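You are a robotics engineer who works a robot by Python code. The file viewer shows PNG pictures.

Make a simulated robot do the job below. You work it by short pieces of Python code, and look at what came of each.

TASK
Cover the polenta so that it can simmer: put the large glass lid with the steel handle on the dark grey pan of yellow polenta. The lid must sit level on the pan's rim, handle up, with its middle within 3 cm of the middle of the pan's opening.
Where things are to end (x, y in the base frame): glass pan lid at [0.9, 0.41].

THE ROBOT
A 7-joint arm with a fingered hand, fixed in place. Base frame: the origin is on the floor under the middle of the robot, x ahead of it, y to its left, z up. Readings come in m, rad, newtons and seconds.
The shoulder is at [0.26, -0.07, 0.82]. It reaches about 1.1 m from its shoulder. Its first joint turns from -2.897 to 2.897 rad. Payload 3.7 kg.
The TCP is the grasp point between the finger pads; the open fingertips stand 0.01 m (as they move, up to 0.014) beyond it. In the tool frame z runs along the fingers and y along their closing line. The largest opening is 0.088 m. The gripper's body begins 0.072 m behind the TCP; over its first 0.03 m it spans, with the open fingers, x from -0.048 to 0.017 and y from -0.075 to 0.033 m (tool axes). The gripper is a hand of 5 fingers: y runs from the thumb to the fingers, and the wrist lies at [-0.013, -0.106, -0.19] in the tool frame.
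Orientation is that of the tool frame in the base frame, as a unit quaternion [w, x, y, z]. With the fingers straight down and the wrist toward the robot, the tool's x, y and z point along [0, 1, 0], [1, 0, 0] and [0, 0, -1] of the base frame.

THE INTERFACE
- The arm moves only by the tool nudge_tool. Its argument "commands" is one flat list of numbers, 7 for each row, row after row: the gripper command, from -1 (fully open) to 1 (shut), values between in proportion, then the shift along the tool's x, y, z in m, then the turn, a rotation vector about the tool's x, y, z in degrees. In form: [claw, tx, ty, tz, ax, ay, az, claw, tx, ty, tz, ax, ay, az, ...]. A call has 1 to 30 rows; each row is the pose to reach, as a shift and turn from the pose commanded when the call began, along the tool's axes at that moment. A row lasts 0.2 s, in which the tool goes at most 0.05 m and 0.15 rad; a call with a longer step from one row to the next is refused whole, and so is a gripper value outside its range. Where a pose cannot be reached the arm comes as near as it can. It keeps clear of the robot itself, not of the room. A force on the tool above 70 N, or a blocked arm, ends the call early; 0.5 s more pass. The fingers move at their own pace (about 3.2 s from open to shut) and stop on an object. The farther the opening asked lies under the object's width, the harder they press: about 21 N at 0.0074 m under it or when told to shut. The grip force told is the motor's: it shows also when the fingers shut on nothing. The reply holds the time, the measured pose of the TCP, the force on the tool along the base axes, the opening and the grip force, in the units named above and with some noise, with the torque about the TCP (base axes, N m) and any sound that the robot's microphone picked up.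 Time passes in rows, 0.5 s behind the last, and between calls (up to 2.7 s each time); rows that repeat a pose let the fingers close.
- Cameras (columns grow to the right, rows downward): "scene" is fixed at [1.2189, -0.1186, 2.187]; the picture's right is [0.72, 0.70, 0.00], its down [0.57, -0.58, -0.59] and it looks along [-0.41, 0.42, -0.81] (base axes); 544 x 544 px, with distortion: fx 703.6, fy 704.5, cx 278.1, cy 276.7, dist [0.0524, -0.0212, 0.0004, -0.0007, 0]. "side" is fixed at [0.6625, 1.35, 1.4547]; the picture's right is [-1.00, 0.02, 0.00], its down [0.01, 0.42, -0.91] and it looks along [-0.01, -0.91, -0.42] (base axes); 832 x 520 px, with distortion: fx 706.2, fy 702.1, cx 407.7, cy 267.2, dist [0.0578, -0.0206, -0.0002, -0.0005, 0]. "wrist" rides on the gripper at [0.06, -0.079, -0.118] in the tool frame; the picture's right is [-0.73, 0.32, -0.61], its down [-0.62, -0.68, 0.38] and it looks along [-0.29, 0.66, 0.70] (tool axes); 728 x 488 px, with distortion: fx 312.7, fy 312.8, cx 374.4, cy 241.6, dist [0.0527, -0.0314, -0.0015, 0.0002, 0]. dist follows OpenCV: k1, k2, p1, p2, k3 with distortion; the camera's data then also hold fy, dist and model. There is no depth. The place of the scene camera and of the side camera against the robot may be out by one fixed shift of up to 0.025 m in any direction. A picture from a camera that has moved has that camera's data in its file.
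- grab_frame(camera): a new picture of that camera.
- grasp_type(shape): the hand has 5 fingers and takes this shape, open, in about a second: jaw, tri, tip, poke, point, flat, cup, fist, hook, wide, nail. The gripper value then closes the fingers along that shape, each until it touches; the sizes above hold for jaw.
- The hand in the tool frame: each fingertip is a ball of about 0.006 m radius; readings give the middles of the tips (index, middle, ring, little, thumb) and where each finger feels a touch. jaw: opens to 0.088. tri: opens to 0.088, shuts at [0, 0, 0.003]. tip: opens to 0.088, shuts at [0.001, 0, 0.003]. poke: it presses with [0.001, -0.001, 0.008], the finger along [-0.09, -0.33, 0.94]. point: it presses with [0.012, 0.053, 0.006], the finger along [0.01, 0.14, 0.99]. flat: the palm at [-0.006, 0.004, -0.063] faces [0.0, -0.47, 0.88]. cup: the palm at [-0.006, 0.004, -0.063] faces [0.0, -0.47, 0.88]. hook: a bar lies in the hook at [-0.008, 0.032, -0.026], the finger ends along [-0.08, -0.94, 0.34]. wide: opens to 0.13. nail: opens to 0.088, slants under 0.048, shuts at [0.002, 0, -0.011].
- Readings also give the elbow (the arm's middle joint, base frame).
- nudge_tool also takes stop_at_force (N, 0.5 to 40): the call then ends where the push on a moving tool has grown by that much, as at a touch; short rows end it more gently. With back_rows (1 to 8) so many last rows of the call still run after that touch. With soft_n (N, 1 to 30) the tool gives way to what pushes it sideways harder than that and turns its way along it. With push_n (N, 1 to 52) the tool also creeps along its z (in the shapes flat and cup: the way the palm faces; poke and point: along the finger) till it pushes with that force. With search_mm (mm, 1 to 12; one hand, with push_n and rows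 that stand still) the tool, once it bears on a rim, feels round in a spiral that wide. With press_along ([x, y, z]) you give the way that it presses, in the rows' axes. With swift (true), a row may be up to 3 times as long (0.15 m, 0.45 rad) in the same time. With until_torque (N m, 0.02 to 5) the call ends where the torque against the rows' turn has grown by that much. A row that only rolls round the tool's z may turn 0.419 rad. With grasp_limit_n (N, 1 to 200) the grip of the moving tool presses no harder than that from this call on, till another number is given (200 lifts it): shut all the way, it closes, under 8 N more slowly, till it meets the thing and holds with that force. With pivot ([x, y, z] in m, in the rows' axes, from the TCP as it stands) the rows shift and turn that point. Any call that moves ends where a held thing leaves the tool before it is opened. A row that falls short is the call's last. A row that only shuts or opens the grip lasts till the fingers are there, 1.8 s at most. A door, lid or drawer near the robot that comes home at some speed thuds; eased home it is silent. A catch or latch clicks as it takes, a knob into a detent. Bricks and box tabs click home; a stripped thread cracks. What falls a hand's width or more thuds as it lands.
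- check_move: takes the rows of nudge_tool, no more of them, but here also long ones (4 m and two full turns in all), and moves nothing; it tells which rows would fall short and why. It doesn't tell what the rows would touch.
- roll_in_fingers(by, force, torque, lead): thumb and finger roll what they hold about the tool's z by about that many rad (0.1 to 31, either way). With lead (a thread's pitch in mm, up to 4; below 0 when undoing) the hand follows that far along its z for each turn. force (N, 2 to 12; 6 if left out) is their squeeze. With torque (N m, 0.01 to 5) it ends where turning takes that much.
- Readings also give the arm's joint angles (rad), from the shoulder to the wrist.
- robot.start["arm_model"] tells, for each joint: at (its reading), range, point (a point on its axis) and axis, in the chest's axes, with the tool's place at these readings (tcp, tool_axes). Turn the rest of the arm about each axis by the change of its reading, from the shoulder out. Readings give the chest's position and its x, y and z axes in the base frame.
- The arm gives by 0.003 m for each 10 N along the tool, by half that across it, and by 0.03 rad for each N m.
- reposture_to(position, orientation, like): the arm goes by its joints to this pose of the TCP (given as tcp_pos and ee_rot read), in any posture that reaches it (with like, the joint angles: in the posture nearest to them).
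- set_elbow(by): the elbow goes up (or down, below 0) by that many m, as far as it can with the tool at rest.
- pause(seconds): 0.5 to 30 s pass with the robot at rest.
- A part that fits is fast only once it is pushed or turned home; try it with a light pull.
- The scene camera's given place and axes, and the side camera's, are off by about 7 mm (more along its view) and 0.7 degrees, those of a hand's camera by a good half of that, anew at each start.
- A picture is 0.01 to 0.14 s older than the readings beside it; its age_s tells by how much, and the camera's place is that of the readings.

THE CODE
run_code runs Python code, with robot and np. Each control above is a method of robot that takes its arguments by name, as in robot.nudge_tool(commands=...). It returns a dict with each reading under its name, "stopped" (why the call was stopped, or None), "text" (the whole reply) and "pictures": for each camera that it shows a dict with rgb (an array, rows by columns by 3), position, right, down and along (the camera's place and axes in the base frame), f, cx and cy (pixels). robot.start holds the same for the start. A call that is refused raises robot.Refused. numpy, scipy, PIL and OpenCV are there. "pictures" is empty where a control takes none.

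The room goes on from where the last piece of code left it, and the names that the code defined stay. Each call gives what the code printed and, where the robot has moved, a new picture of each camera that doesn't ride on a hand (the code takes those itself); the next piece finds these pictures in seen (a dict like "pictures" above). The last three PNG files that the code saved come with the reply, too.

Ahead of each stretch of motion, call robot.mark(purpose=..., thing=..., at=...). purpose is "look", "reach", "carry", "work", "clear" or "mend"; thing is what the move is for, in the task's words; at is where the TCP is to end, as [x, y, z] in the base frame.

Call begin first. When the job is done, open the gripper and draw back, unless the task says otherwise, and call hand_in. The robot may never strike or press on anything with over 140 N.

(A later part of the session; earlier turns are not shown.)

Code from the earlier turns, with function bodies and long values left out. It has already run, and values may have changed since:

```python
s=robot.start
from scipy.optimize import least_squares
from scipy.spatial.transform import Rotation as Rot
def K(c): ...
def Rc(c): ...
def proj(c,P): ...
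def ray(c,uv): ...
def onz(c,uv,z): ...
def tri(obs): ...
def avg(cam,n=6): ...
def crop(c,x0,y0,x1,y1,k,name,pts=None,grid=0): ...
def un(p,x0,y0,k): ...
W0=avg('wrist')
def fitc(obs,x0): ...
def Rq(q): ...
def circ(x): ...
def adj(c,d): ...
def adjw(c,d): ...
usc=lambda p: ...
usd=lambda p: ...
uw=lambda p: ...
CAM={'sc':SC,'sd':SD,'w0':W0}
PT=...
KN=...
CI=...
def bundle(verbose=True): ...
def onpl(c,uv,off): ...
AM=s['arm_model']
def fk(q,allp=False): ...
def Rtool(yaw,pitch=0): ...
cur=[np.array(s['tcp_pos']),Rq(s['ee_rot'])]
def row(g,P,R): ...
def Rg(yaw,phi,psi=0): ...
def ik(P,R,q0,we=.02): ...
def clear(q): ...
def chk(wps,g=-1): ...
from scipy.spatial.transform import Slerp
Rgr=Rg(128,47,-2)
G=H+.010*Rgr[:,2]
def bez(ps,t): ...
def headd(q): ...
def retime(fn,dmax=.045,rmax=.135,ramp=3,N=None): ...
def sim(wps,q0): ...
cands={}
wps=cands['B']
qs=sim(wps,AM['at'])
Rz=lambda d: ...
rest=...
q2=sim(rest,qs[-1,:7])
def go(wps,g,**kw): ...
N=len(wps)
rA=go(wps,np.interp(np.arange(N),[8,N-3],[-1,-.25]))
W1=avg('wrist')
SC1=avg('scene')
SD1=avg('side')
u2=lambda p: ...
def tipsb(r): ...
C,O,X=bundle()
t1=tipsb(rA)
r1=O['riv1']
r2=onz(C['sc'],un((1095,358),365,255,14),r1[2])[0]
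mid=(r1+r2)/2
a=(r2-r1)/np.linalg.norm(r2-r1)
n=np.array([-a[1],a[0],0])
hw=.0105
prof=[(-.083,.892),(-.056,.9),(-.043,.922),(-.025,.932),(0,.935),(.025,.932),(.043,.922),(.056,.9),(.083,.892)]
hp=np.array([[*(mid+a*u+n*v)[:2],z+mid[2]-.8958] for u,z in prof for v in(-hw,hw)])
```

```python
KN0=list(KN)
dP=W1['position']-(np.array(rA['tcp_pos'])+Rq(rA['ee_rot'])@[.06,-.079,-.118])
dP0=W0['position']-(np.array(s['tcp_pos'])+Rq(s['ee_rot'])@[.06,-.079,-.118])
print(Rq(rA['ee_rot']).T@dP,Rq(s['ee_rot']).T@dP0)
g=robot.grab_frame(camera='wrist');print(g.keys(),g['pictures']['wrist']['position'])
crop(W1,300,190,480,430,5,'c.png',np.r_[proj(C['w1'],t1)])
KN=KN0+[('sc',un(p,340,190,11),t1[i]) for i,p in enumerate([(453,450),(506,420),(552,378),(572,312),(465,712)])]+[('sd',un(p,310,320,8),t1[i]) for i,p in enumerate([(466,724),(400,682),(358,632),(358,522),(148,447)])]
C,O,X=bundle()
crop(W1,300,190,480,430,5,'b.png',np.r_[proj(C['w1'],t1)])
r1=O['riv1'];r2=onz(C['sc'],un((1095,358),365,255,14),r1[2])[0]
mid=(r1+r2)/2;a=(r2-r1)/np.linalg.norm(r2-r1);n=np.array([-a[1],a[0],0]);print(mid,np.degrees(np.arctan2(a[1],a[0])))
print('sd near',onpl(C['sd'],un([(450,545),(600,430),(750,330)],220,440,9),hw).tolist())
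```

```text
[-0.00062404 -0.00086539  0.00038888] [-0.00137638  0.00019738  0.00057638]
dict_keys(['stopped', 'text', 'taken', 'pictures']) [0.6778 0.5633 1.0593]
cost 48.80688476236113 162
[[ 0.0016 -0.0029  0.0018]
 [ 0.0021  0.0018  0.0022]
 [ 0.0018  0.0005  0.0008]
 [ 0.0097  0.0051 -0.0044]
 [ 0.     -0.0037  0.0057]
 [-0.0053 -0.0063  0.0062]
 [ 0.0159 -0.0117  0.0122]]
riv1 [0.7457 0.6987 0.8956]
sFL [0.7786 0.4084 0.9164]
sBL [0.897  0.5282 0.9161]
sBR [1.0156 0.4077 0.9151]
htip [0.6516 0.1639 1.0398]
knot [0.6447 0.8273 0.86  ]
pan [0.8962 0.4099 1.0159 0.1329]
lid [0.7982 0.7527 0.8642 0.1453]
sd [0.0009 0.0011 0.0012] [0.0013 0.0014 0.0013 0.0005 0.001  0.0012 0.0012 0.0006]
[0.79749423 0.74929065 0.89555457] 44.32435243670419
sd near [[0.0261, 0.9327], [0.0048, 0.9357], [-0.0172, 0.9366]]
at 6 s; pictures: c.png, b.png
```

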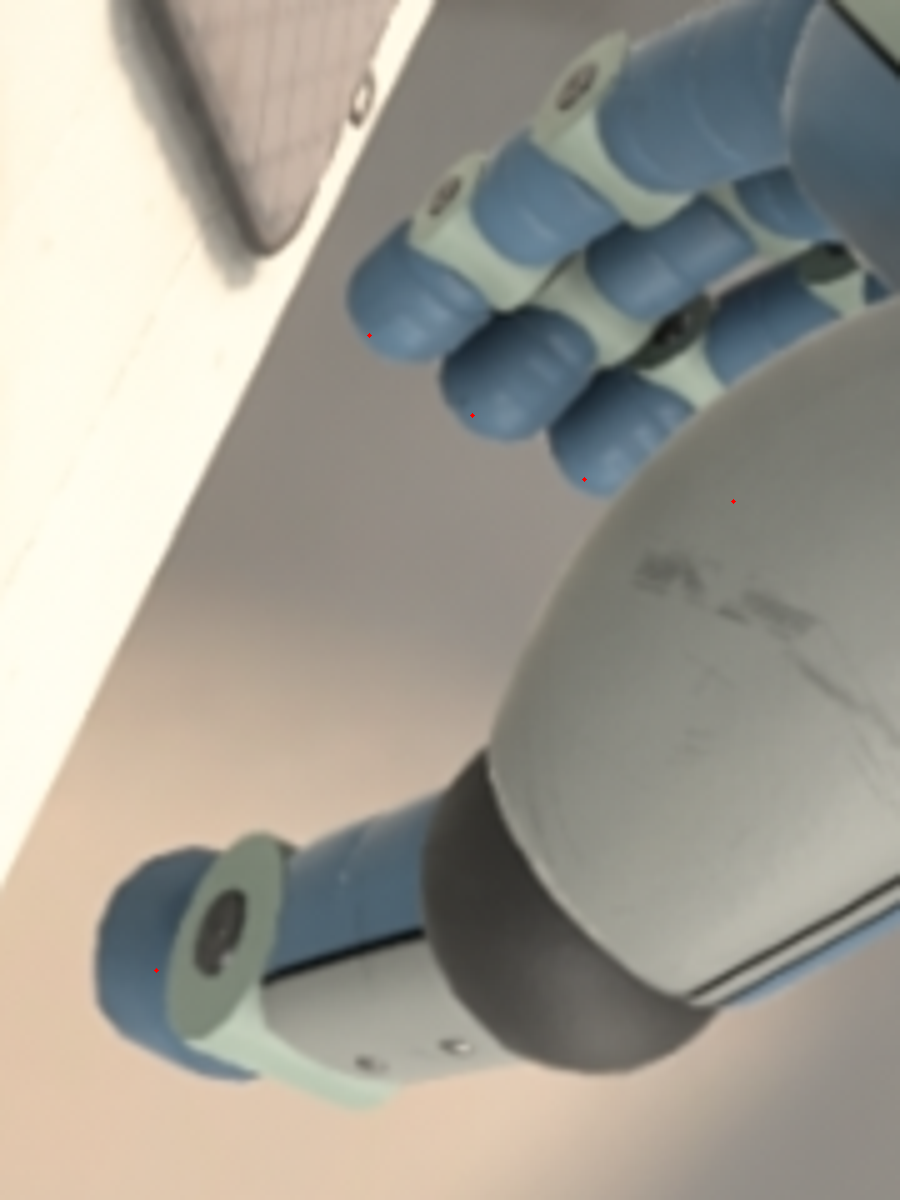

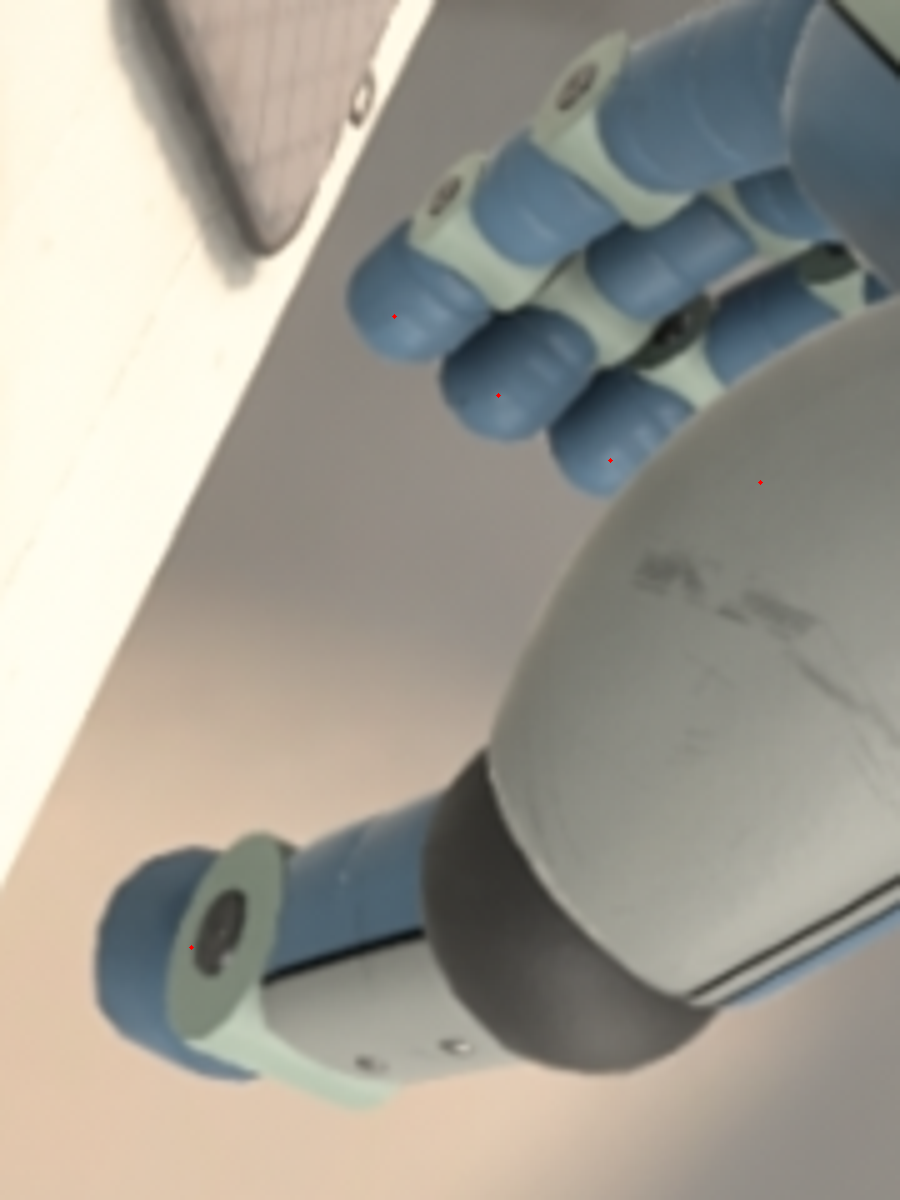

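```python
cur[0]=np.array([.7303,.7024,1.0192]);cur[1]=Rq(rA['ee_rot'])
Rgr=Rg(131,48,-2)
H=np.array([.7975,.750,.934])-.003*a
G=H+.009*Rgr[:,2]
P0,R0=cur[0].copy(),cur[1].copy();sl=Slerp([0,1],Rot.from_matrix([R0,Rgr]))
wps=retime(lambda t:(bez([P0,G-.05*Rgr[:,2]+[0,0,.008],G],t),sl(t).as_matrix()),dmax=.022)
qs=sim(wps,rA['joint angles']);print(len(wps),qs[-1].round(2),clear(qs[-1]),fk(qs[-1],True)[2][3])
ck=chk(wps,-.25);print(ck)
if ck.startswith('every') and clear(qs[-1])>.088:
    robot.mark(purpose='reach',thing='glass pan lid',at=[float(v) for v in G])
    rB=go(wps,np.linspace(-.25,-.05,len(wps)))
    W2=avg('wrist',3);SC2=avg('scene',3);SD2=avg('side',3)
    crop(W2,0,0,728,488,2,'a.png');crop(SC2,300,220,480,380,6,'b.png');crop(SD2,200,280,440,520,4,'c.png')
```

```text
8 [ 2.01 -1.1   2.27  0.58  1.53  1.   -2.11  0.  ] 0.09859397037180315 [0.47095558 0.30279605 1.00818664]
every row is in reach
t: 8.0
tcp_pos: [0.8036, 0.7541, 0.9284]
ee_rot: [0.386, -0.328, 0.852, 0.128]
contact_force: [0.1, 0.5, -0.5]
torque: [0.0, 0.01, -0.02]
width: 0.0466
grasp_force: 0.1
shape: jaw
fingertips: [[0.0046, 0.0291, 0.0042], [-0.0088, 0.029, 0.003], [-0.023, 0.0287, 0.0002], [-0.0361, 0.0313, -0.0103], [0.0003, -0.0302, 0.003]]
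joint angles: [2.014, -1.11, 2.231, 0.557, 1.567, 1.012, -2.105]
elbow: [0.4715, 0.3041, 1.0025]
joints allow a turn about the tool's z of: [2.793, -0.175]
chest position: [0.2607, 0.0004, 0.8188]
chest axes: [[1.0, 0.0, -0.0012], [0.0, 1.0, -0.0012], [0.0012, 0.0012, 1.0]]
err [0.0031 0.002  0.0004] [-0.0003 -0.      0.0037]
at 8 s; pictures: scene, side, a.png, b.png, c.png
```

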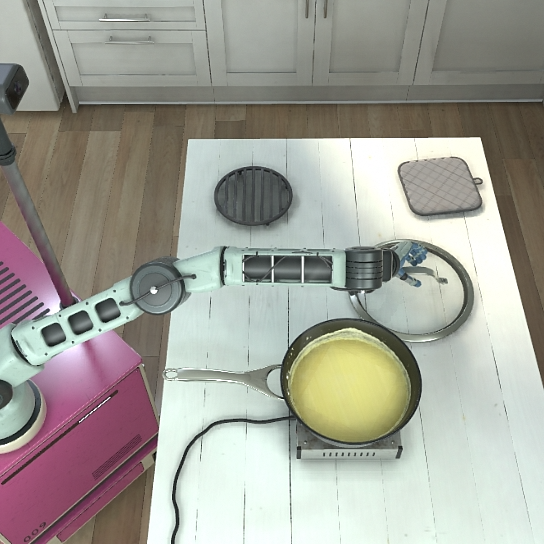

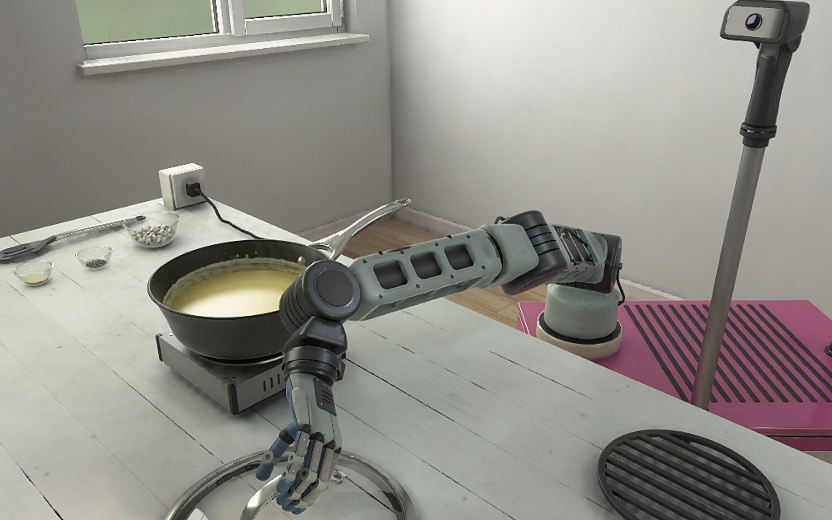

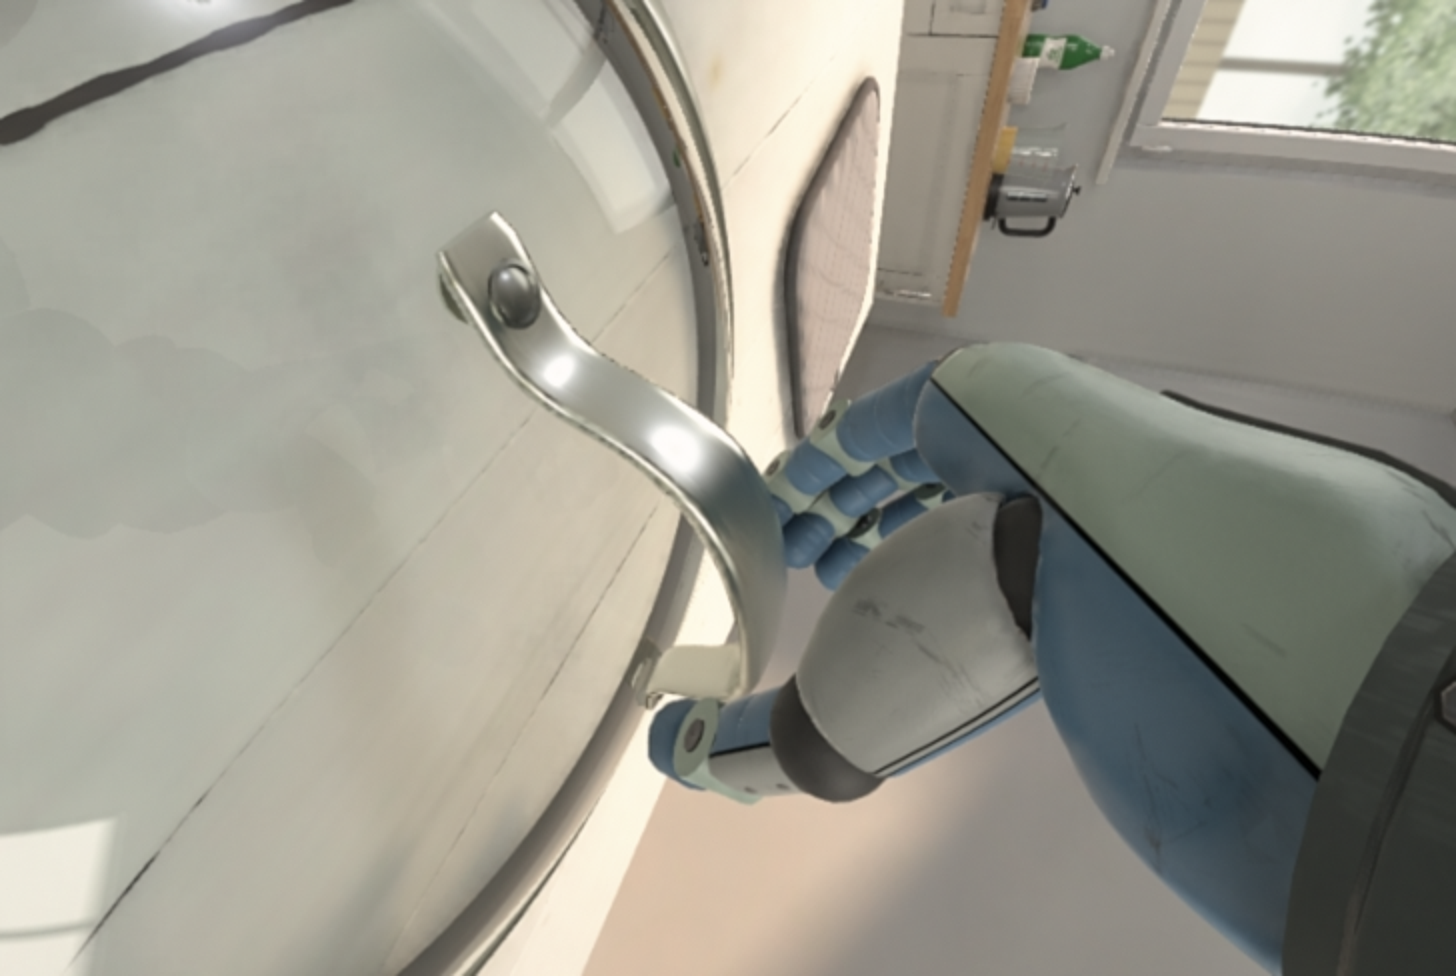

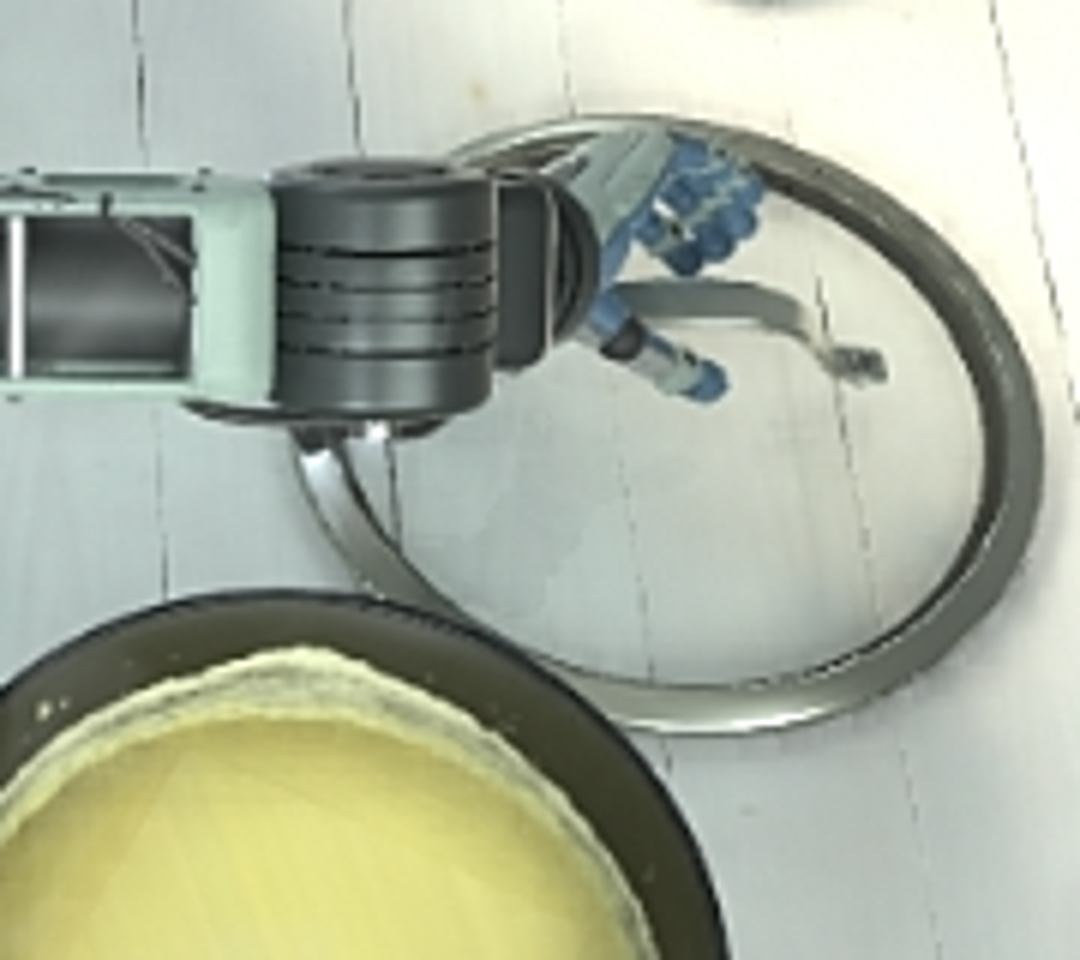

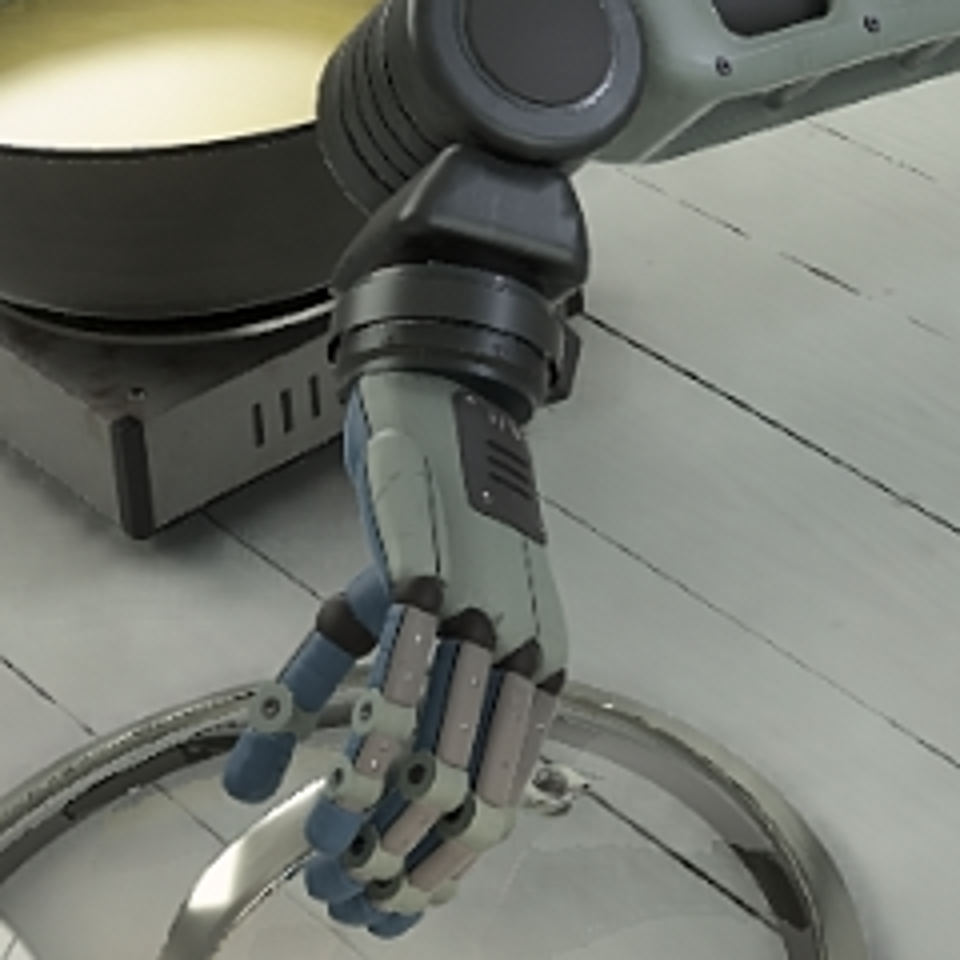

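```python
CAM['w2']=W2
PT['riv1'].append(('w2',u2((514,295))));PT['knot'].append(('w2',u2((716,70))))
PT['c1']=[('w1',un((220,143),110,230,5)),('w2',u2((495,212)))]
PT['c2']=[('w1',un((133,238),110,230,5)),('w2',u2((441,253)))]
t2=tipsb(rB)
KN=KN+[('sc',un((708,382),300,220,6),t2[4]),('sd',un((250,777),200,280,4),t2[4])]
C,O,X=bundle()
r1=O['riv1'];r2=onz(C['sc'],un((1095,358),365,255,14),r1[2])[0]
mid=(r1+r2)/2;a=(r2-r1)/np.linalg.norm(r2-r1);n=np.array([-a[1],a[0],0]);print(mid,np.degrees(np.arctan2(a[1],a[0])))
print('w2 near edge',onpl(C['w2'],u2([(660,478),(710,535),(735,590),(745,640),(746,680)]),-.0105).tolist())
print('tips a,n,z',np.c_[(t2-mid)@a,(t2-mid)@n,t2[:,2]].round(4))
print('lid centre',(O['lid'][:3]-mid)@a,(O['lid'][:3]-mid)@n)
print(W2['position']-(np.array(rB['tcp_pos'])+Rq(rB['ee_rot'])@[.06,-.079,-.118]))
```

```text
cost 57.54205686965563 178
[[ 0.0031 -0.0011  0.0032]
 [-0.0011  0.0001  0.0051]
 [ 0.0002 -0.0006 -0.0001]
 [ 0.0097  0.0041 -0.0017]
 [-0.0034 -0.0048  0.0058]
 [-0.0041  0.0008  0.0001]
 [ 0.0151 -0.0082  0.0146]]
riv1 [0.7453 0.6984 0.8945]
sFL [0.7795 0.4093 0.917 ]
sBL [0.8979 0.5291 0.9164]
sBR [1.0168 0.4089 0.9156]
htip [0.6527 0.1641 1.0404]
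knot [0.6446 0.8271 0.8581]
c1 [0.7343 0.6961 0.8908]
c2 [0.743  0.6866 0.8916]
pan [0.8973 0.4112 1.0168 0.1332]
lid [0.7981 0.7529 0.8634 0.1456]
sd [0.0008 0.001  0.0011] [0.0012 0.0013 0.0012 0.0005 0.0009 0.0011 0.0011 0.0006]
[0.79721347 0.74962068 0.89446537] 44.6087154872347
w2 near edge [[-0.0514, 0.9204], [-0.0394, 0.9277], [-0.0236, 0.931], [-0.0043, 0.9318], [0.0162, 0.9307]]
tips a,n,z [[ 0.0094  0.0275  0.9212]
 [ 0.0175  0.0273  0.9319]
 [ 0.0249  0.027   0.9443]
 [ 0.0261  0.0301  0.961 ]
 [ 0.0079 -0.0316  0.9272]]
lid centre 0.002969036048316369 0.0017096369836657474
[-0.00056159 -0.00049236  0.00095071]
at 8 s; pictures: none, as the robot has not moved
```

```python
cur[0]=np.array(rB['tcp_pos'])+[-.0003,-.0003,0.0];cur[1]=Rq(rB['ee_rot'])
G=cur[0]-.003*a+.002*n+[0,0,-.002]
robot.mark(purpose='reach',thing='glass pan lid',at=[float(v) for v in G])
rC=go([(G,cur[1])]*3,[.1,1,1])
W3=avg('wrist',3);SC3=avg('scene',3);SD3=avg('side',3)
crop(W3,0,0,728,488,2,'a.png');crop(SC3,300,220,480,380,6,'b.png');crop(SD3,200,360,400,520,5,'c.png')
t3=tipsb(rC);print('tips a,n,z',np.c_[(t3-mid)@a,(t3-mid)@n,t3[:,2]].round(4))
```

```text
t: 11.1
tcp_pos: [0.8, 0.7519, 0.9278]
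ee_rot: [0.387, -0.329, 0.852, 0.127]
contact_force: [-0.2, -0.8, -1.8]
mean force: [0.02, 0.08, -0.7]
torque: [0.02, -0.02, -0.02]
width: 0.0079
grasp_force: 21.5
shape: jaw
fingertips: [[0.0059, 0.0035, 0.0019], [-0.009, 0.0132, 0.0031], [-0.0222, 0.0034, -0.0007], [-0.0357, 0.0065, -0.0101], [0.0018, -0.0067, 0.002]]
touch: [[0.0057, 0.0111, -0.0184], [-0.0108, 0.0103, 0.0015], [-0.0199, 0.0017, 0.0058], -, [0.001, -0.009, -0.011]]
joint angles: [1.993, -1.094, 2.232, 0.6, 1.573, 1.005, -2.131]
elbow: [0.4663, 0.3064, 1.0105]
joints allow a turn about the tool's z of: [2.793, -0.175]
chest position: [0.2608, 0.0006, 0.8187]
chest axes: [[1.0, 0.0, -0.0013], [0.0, 1.0, -0.0014], [0.0013, 0.0014, 1.0]]
err [ 0.0002 -0.0012  0.0014] [-0.0018 -0.0026  0.0007]
tips a,n,z [[ 0.0012  0.0031  0.922 ]
 [ 0.0127  0.0125  0.9319]
 [ 0.0181  0.0029  0.9446]
 [ 0.0204  0.0065  0.9608]
 [ 0.0035 -0.0071  0.9254]]
at 11 s; pictures: scene, side, a.png, b.png, c.png
```

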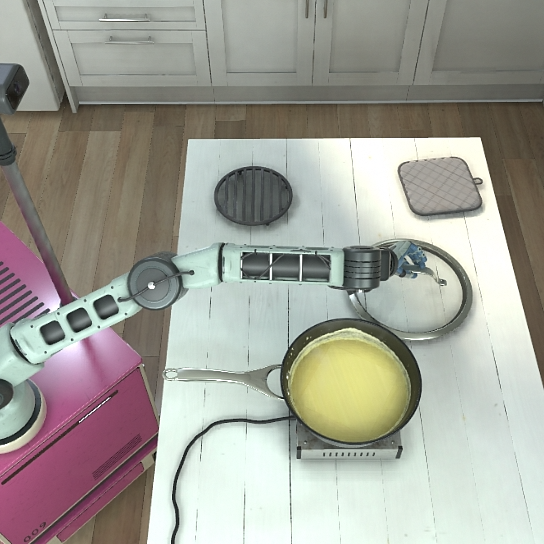

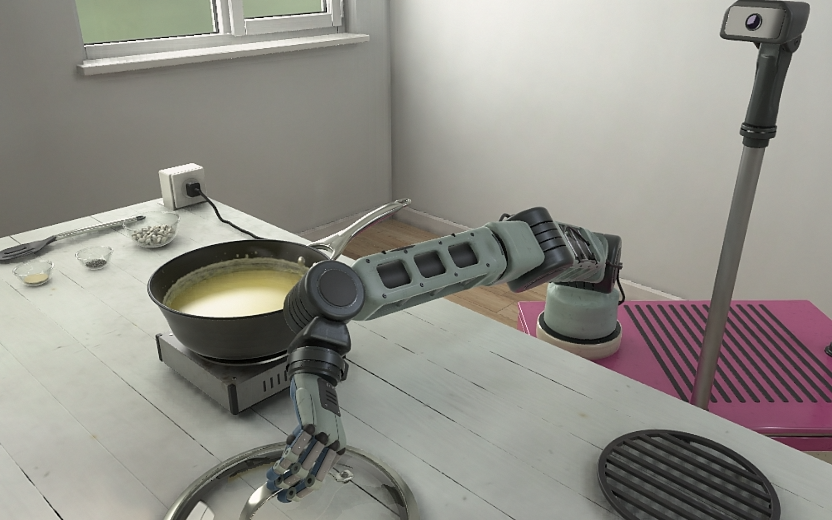

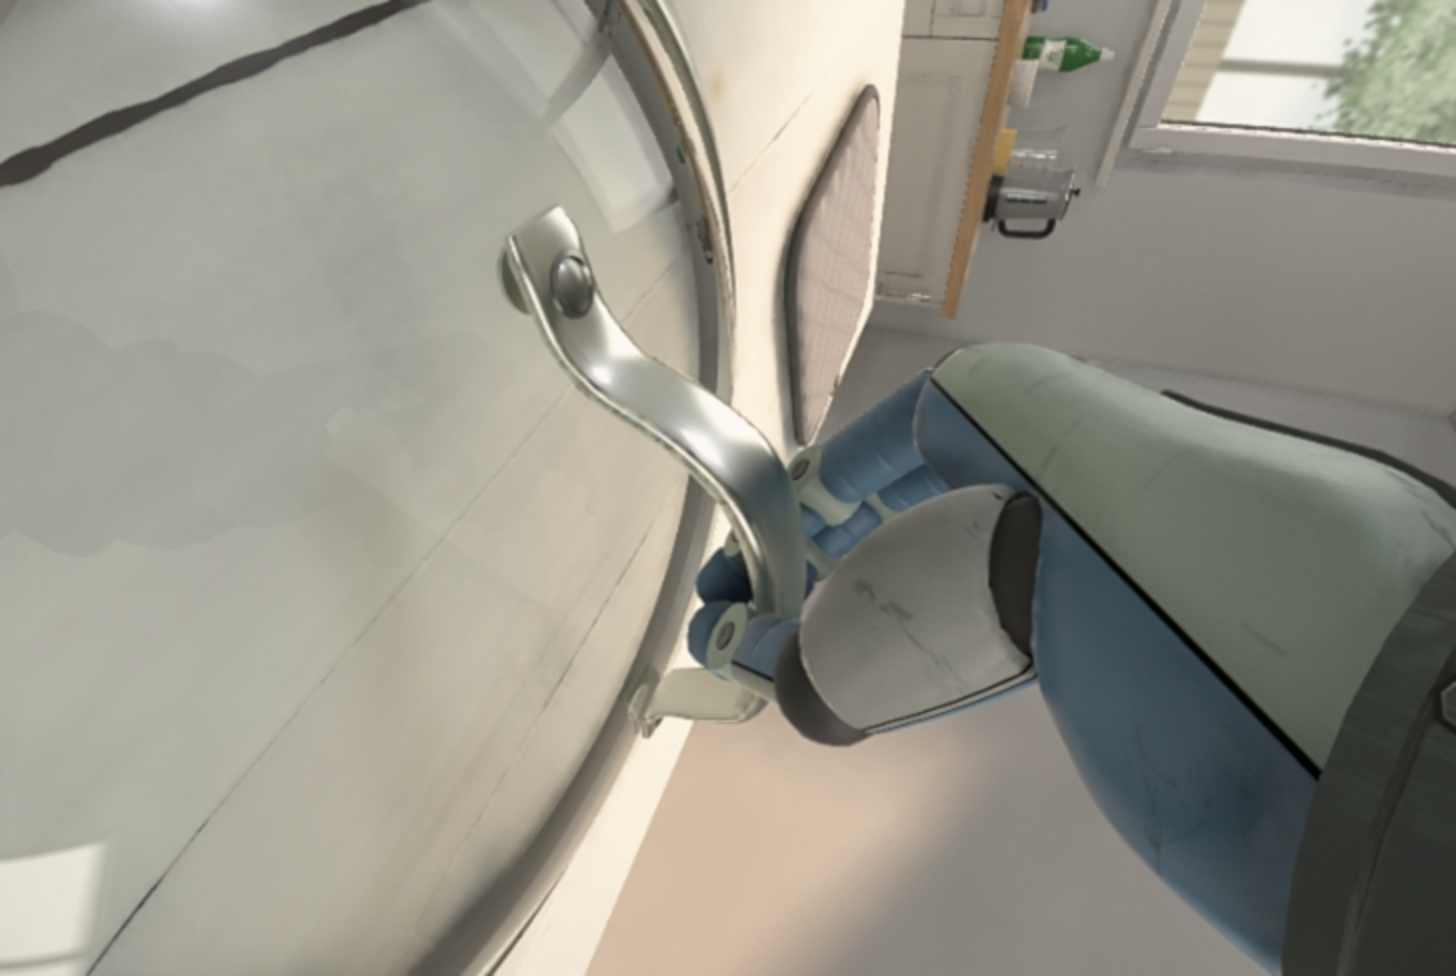

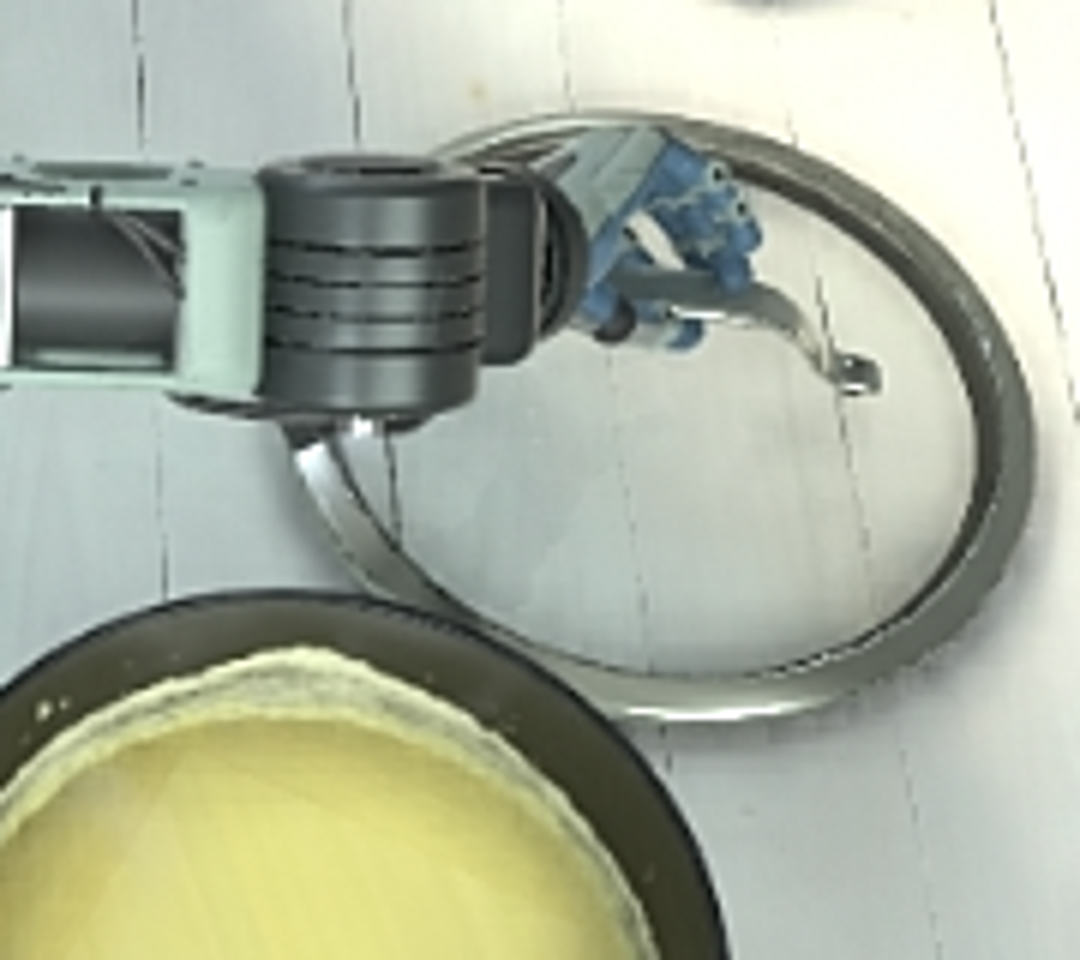

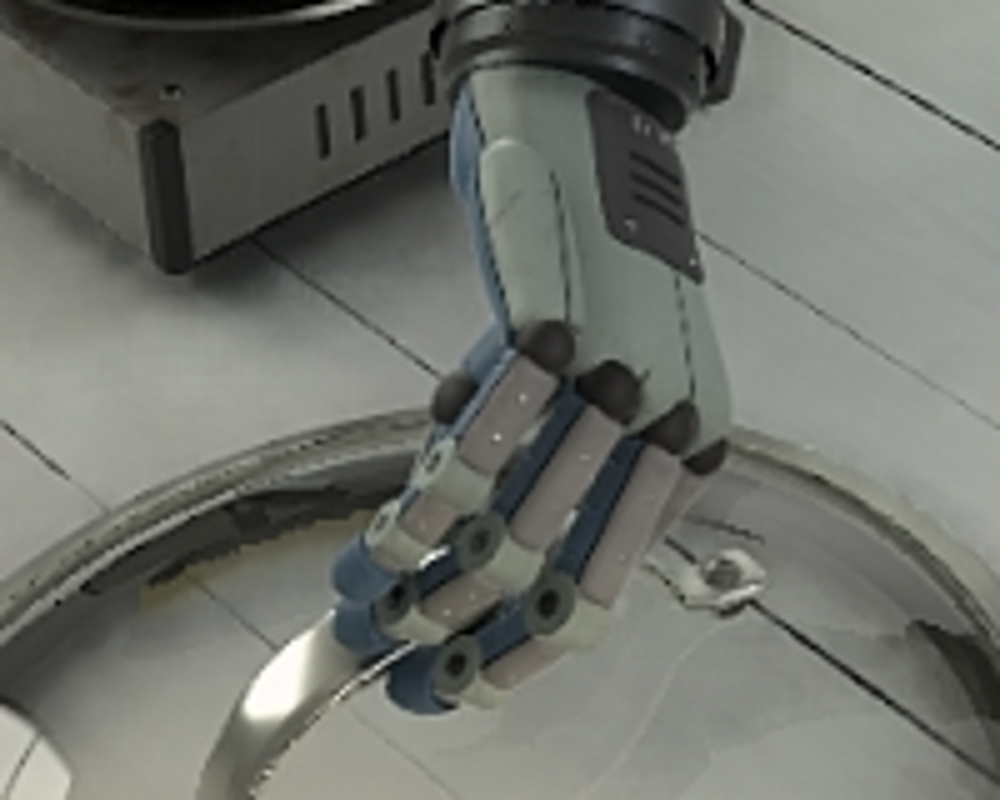

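```python
# lid model: frame at rim centre, axes a,n,z as it lay on the table
L0=O['lid'][:3].copy();RL0=np.c_[a,n,[0,0,1]];rl=O['lid'][3]
loc=lambda P:RL0.T@(P-L0)
FE={'riv1':loc(r1),'riv2':loc(r2),'c1':loc(O['c1']),'c2':loc(O['c2'])}
def lidpose(pts,rims,x0):
    def f(x):
        R=Rot.from_rotvec(x[3:]).as_matrix()@RL0;r=[]
        for c,k,u in pts:
            P=x[:3]+R@FE[k];r.append((proj(c,P)[0]-u)*np.linalg.norm(P-c['position'])/c['f']/.001)
        for c,u in rims:
            d=ray(c,u);t=((x[:3]-c['position'])@R[:,2])/(d@R[:,2]);P=c['position']+d*t[:,None]
            r.append((np.linalg.norm(P-x[:3],axis=1)-rl)/.002)
        return np.concatenate(r)
    r=least_squares(f,np.r_[x0,0,0,0],x_scale=.01);R=Rot.from_rotvec(r.x[3:]).as_matrix()@RL0
    print('cost',round(r.cost,1),'centre',r.x[:3].round(4),'normal',R[:,2].round(3),'tilt',np.degrees(np.arccos(R[2,2])).round(1),'yaw',np.degrees(np.arctan2(R[1,0],R[0,0])).round(1))
    return r.x[:3],R
cw=adjw(W3,X[12:18])
Lp,LR=lidpose([(cw,'riv1',u2((573,286))),(cw,'c1',u2((560,206))),(cw,'c2',u2((510,237))),(C['sd'],'riv1',un((722,568),200,360,5)),(C['sc'],'riv2',un((853,372),300,220,6))],
 [(C['sc'],un([(470,145),(600,109),(760,125),(920,215),(1010,340),(1034,460),(980,600),(860,695),(700,725),(350,560),(295,470)],300,220,6)),
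  (C['sd'],un([(5,578),(110,510),(250,447),(420,410),(750,430),(880,475),(995,555)],200,360,5))],L0)
print(W3['position']-(np.array(rC['tcp_pos'])+Rq(rC['ee_rot'])@[.06,-.079,-.118]))
```

```text
cost 10.7 centre [0.7956 0.7498 0.8687] normal [0.002 0.015 1.   ] tilt 0.8 yaw 39.0
[-0.00126068  0.00077025 -0.0001915 ]
at 11 s; pictures: none, as the robot has not moved
```

```python
P0,R0=cur[0].copy(),cur[1].copy()
off=R0.T@(Lp-np.array(rC['tcp_pos']))
pan=O['pan'].copy()
R1=Rz(-15)@R0
Pe=np.array([pan[0],pan[1],pan[2]+.04])-R1@off
sl=Slerp([0,1],Rot.from_matrix([R0,R1]))
wps=retime(lambda t:(bez([P0,P0+[-.03,-.02,.11],[.67,.70,1.19],[.83,.48,1.18],Pe],t),sl(t*t*(3-2*t)).as_matrix()),dmax=.032,ramp=4)
qs=sim(wps,rC['joint angles'])
for (P,R),q in zip(wps,qs):
    L=P+R@off;print(P.round(3),'gap %.3f'%(np.linalg.norm(L[:2]-pan[:2])-rl-pan[3]),'above %.3f'%(L[2]-.014-pan[2]),'q4 %.2f err %.3f clr %.3f'%(q[3],q[7],clear(q)))
print(chk(wps,1))
```

```text
[0.798 0.752 0.934] gap 0.075 above -0.156 q4 0.58 err 0.000 clr 0.103
[0.793 0.749 0.948] gap 0.074 above -0.142 q4 0.58 err 0.000 clr 0.112
[0.786 0.744 0.97 ] gap 0.072 above -0.120 q4 0.59 err 0.000 clr 0.128
[0.775 0.736 0.998] gap 0.068 above -0.091 q4 0.62 err 0.000 clr 0.151
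[0.766 0.726 1.026] gap 0.062 above -0.064 q4 0.65 err 0.000 clr 0.171
[0.758 0.713 1.053] gap 0.054 above -0.037 q4 0.68 err 0.000 clr 0.188
[0.753 0.696 1.079] gap 0.041 above -0.011 q4 0.73 err 0.000 clr 0.203
[0.752 0.675 1.102] gap 0.023 above 0.012 q4 0.77 err 0.000 clr 0.216
[0.755 0.65  1.121] gap 0.001 above 0.031 q4 0.82 err 0.000 clr 0.226
[0.762 0.624 1.136] gap -0.025 above 0.046 q4 0.87 err 0.000 clr 0.233
[0.773 0.596 1.146] gap -0.054 above 0.056 q4 0.92 err 0.000 clr 0.237
[0.786 0.569 1.152] gap -0.084 above 0.062 q4 0.96 err 0.000 clr 0.239
[0.801 0.542 1.154] gap -0.115 above 0.064 q4 0.99 err 0.000 clr 0.239
[0.818 0.515 1.154] gap -0.146 above 0.064 q4 1.03 err 0.000 clr 0.239
[0.835 0.49  1.151] gap -0.176 above 0.061 q4 1.05 err 0.000 clr 0.236
[0.854 0.466 1.145] gap -0.207 above 0.055 q4 1.08 err 0.000 clr 0.232
[0.873 0.443 1.136] gap -0.237 above 0.046 q4 1.10 err 0.000 clr 0.223
[0.888 0.427 1.127] gap -0.258 above 0.037 q4 1.11 err 0.000 clr 0.215
[0.897 0.417 1.12 ] gap -0.272 above 0.030 q4 1.12 err 0.000 clr 0.207
[0.902 0.412 1.116] gap -0.279 above 0.026 q4 1.12 err 0.000 clr 0.203
every row is in reach
at 11 s; pictures: scene, side
```

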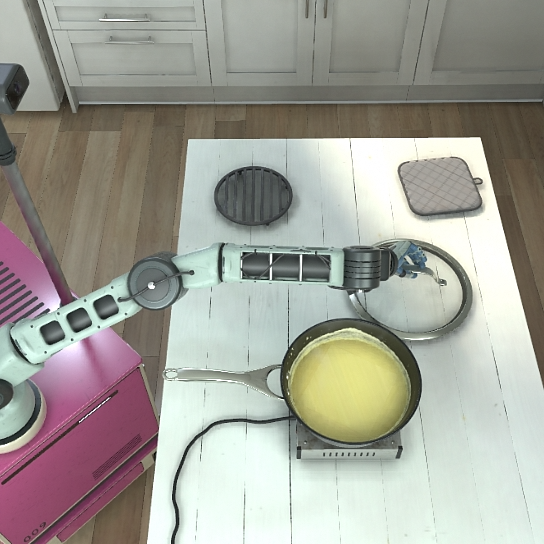

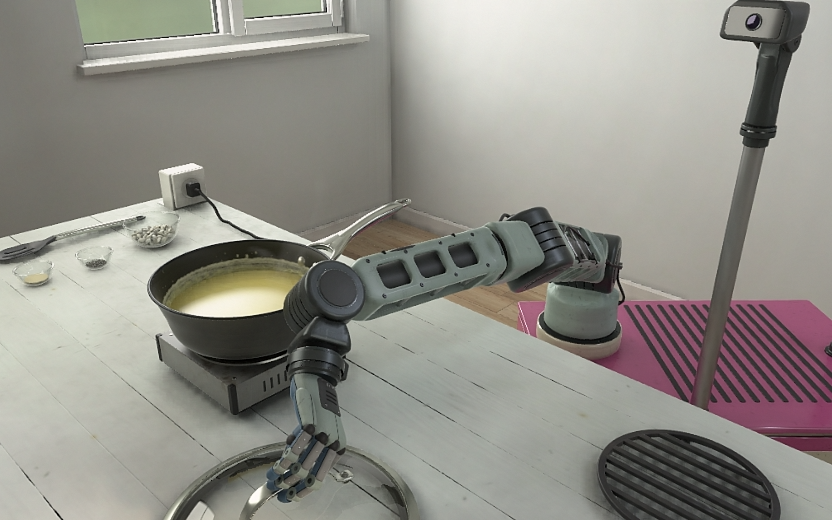

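```python
Pe=np.array([pan[0],pan[1],pan[2]+.05])-R1@off
wps=retime(lambda t:(bez([P0,P0+[-.04,-.02,.13],[.65,.72,1.22],[.83,.48,1.19],Pe],t),sl(t*t*(3-2*t)).as_matrix()),dmax=.032,ramp=4)
qs=sim(wps,rC['joint angles'])
cl=min(np.hypot(max(0,np.linalg.norm((P+R@off)[:2]-pan[:2])-rl-pan[3]),max(0,(P+R@off)[2]-.014-pan[2])) for P,R in wps[:-3])
ck=chk(wps,1);print(len(wps),cl,qs[:,3].min(),ck)
if ck.startswith('every') and cl>.035 and qs[:,3].min()>.45:
    robot.mark(purpose='carry',thing='glass pan lid',at=[float(v) for v in Pe-[0,0,.05]])
    rD=go(wps,1)
    W4=avg('wrist',4);SC4=avg('scene',4);SD4=avg('side',4)
    crop(W4,0,0,728,488,2,'a.png');crop(SC4,260,280,450,470,5,'b.png');crop(SD4,120,150,370,350,5,'c.png')
```

```text
21 0.04723705988077758 0.5746434878084454 every row is in reach
t: 16.5
tcp_pos: [0.9033, 0.4112, 1.1255]
ee_rot: [0.398, -0.214, 0.888, 0.079]
contact_force: [0.9, -0.1, -7.5]
torque: [-0.08, -0.12, -0.03]
width: 0.0039
grasp_force: 20.5
shape: jaw
fingertips: [[0.0024, 0.0023, 0.0017], [-0.01, 0.0069, 0.0012], [-0.0216, -0.0036, -0.0031], [-0.0347, 0.0034, -0.0095], [-0.0005, -0.0044, 0.0002]]
touch: [[0.0058, 0.0133, -0.0294], [-0.0133, 0.0066, -0.0005], [-0.0188, -0.0028, 0.0019], -, [-0.0014, -0.0092, -0.0163]]
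joint angles: [2.051, -0.654, 2.021, 1.093, 1.473, 1.251, -2.276]
elbow: [0.4315, 0.1785, 1.1806]
joints allow a turn about the tool's z of: [3.665, -1.047]
chest position: [0.2608, 0.0001, 0.8187]
chest axes: [[1.0, 0.0, -0.0014], [0.0, 1.0, -0.0007], [0.0014, 0.0007, 1.0]]
err [ 0.0012 -0.0009 -0.0004] [0.0037 0.0039 0.002 ]
at 17 s; pictures: scene, side, a.png, b.png, c.png
```

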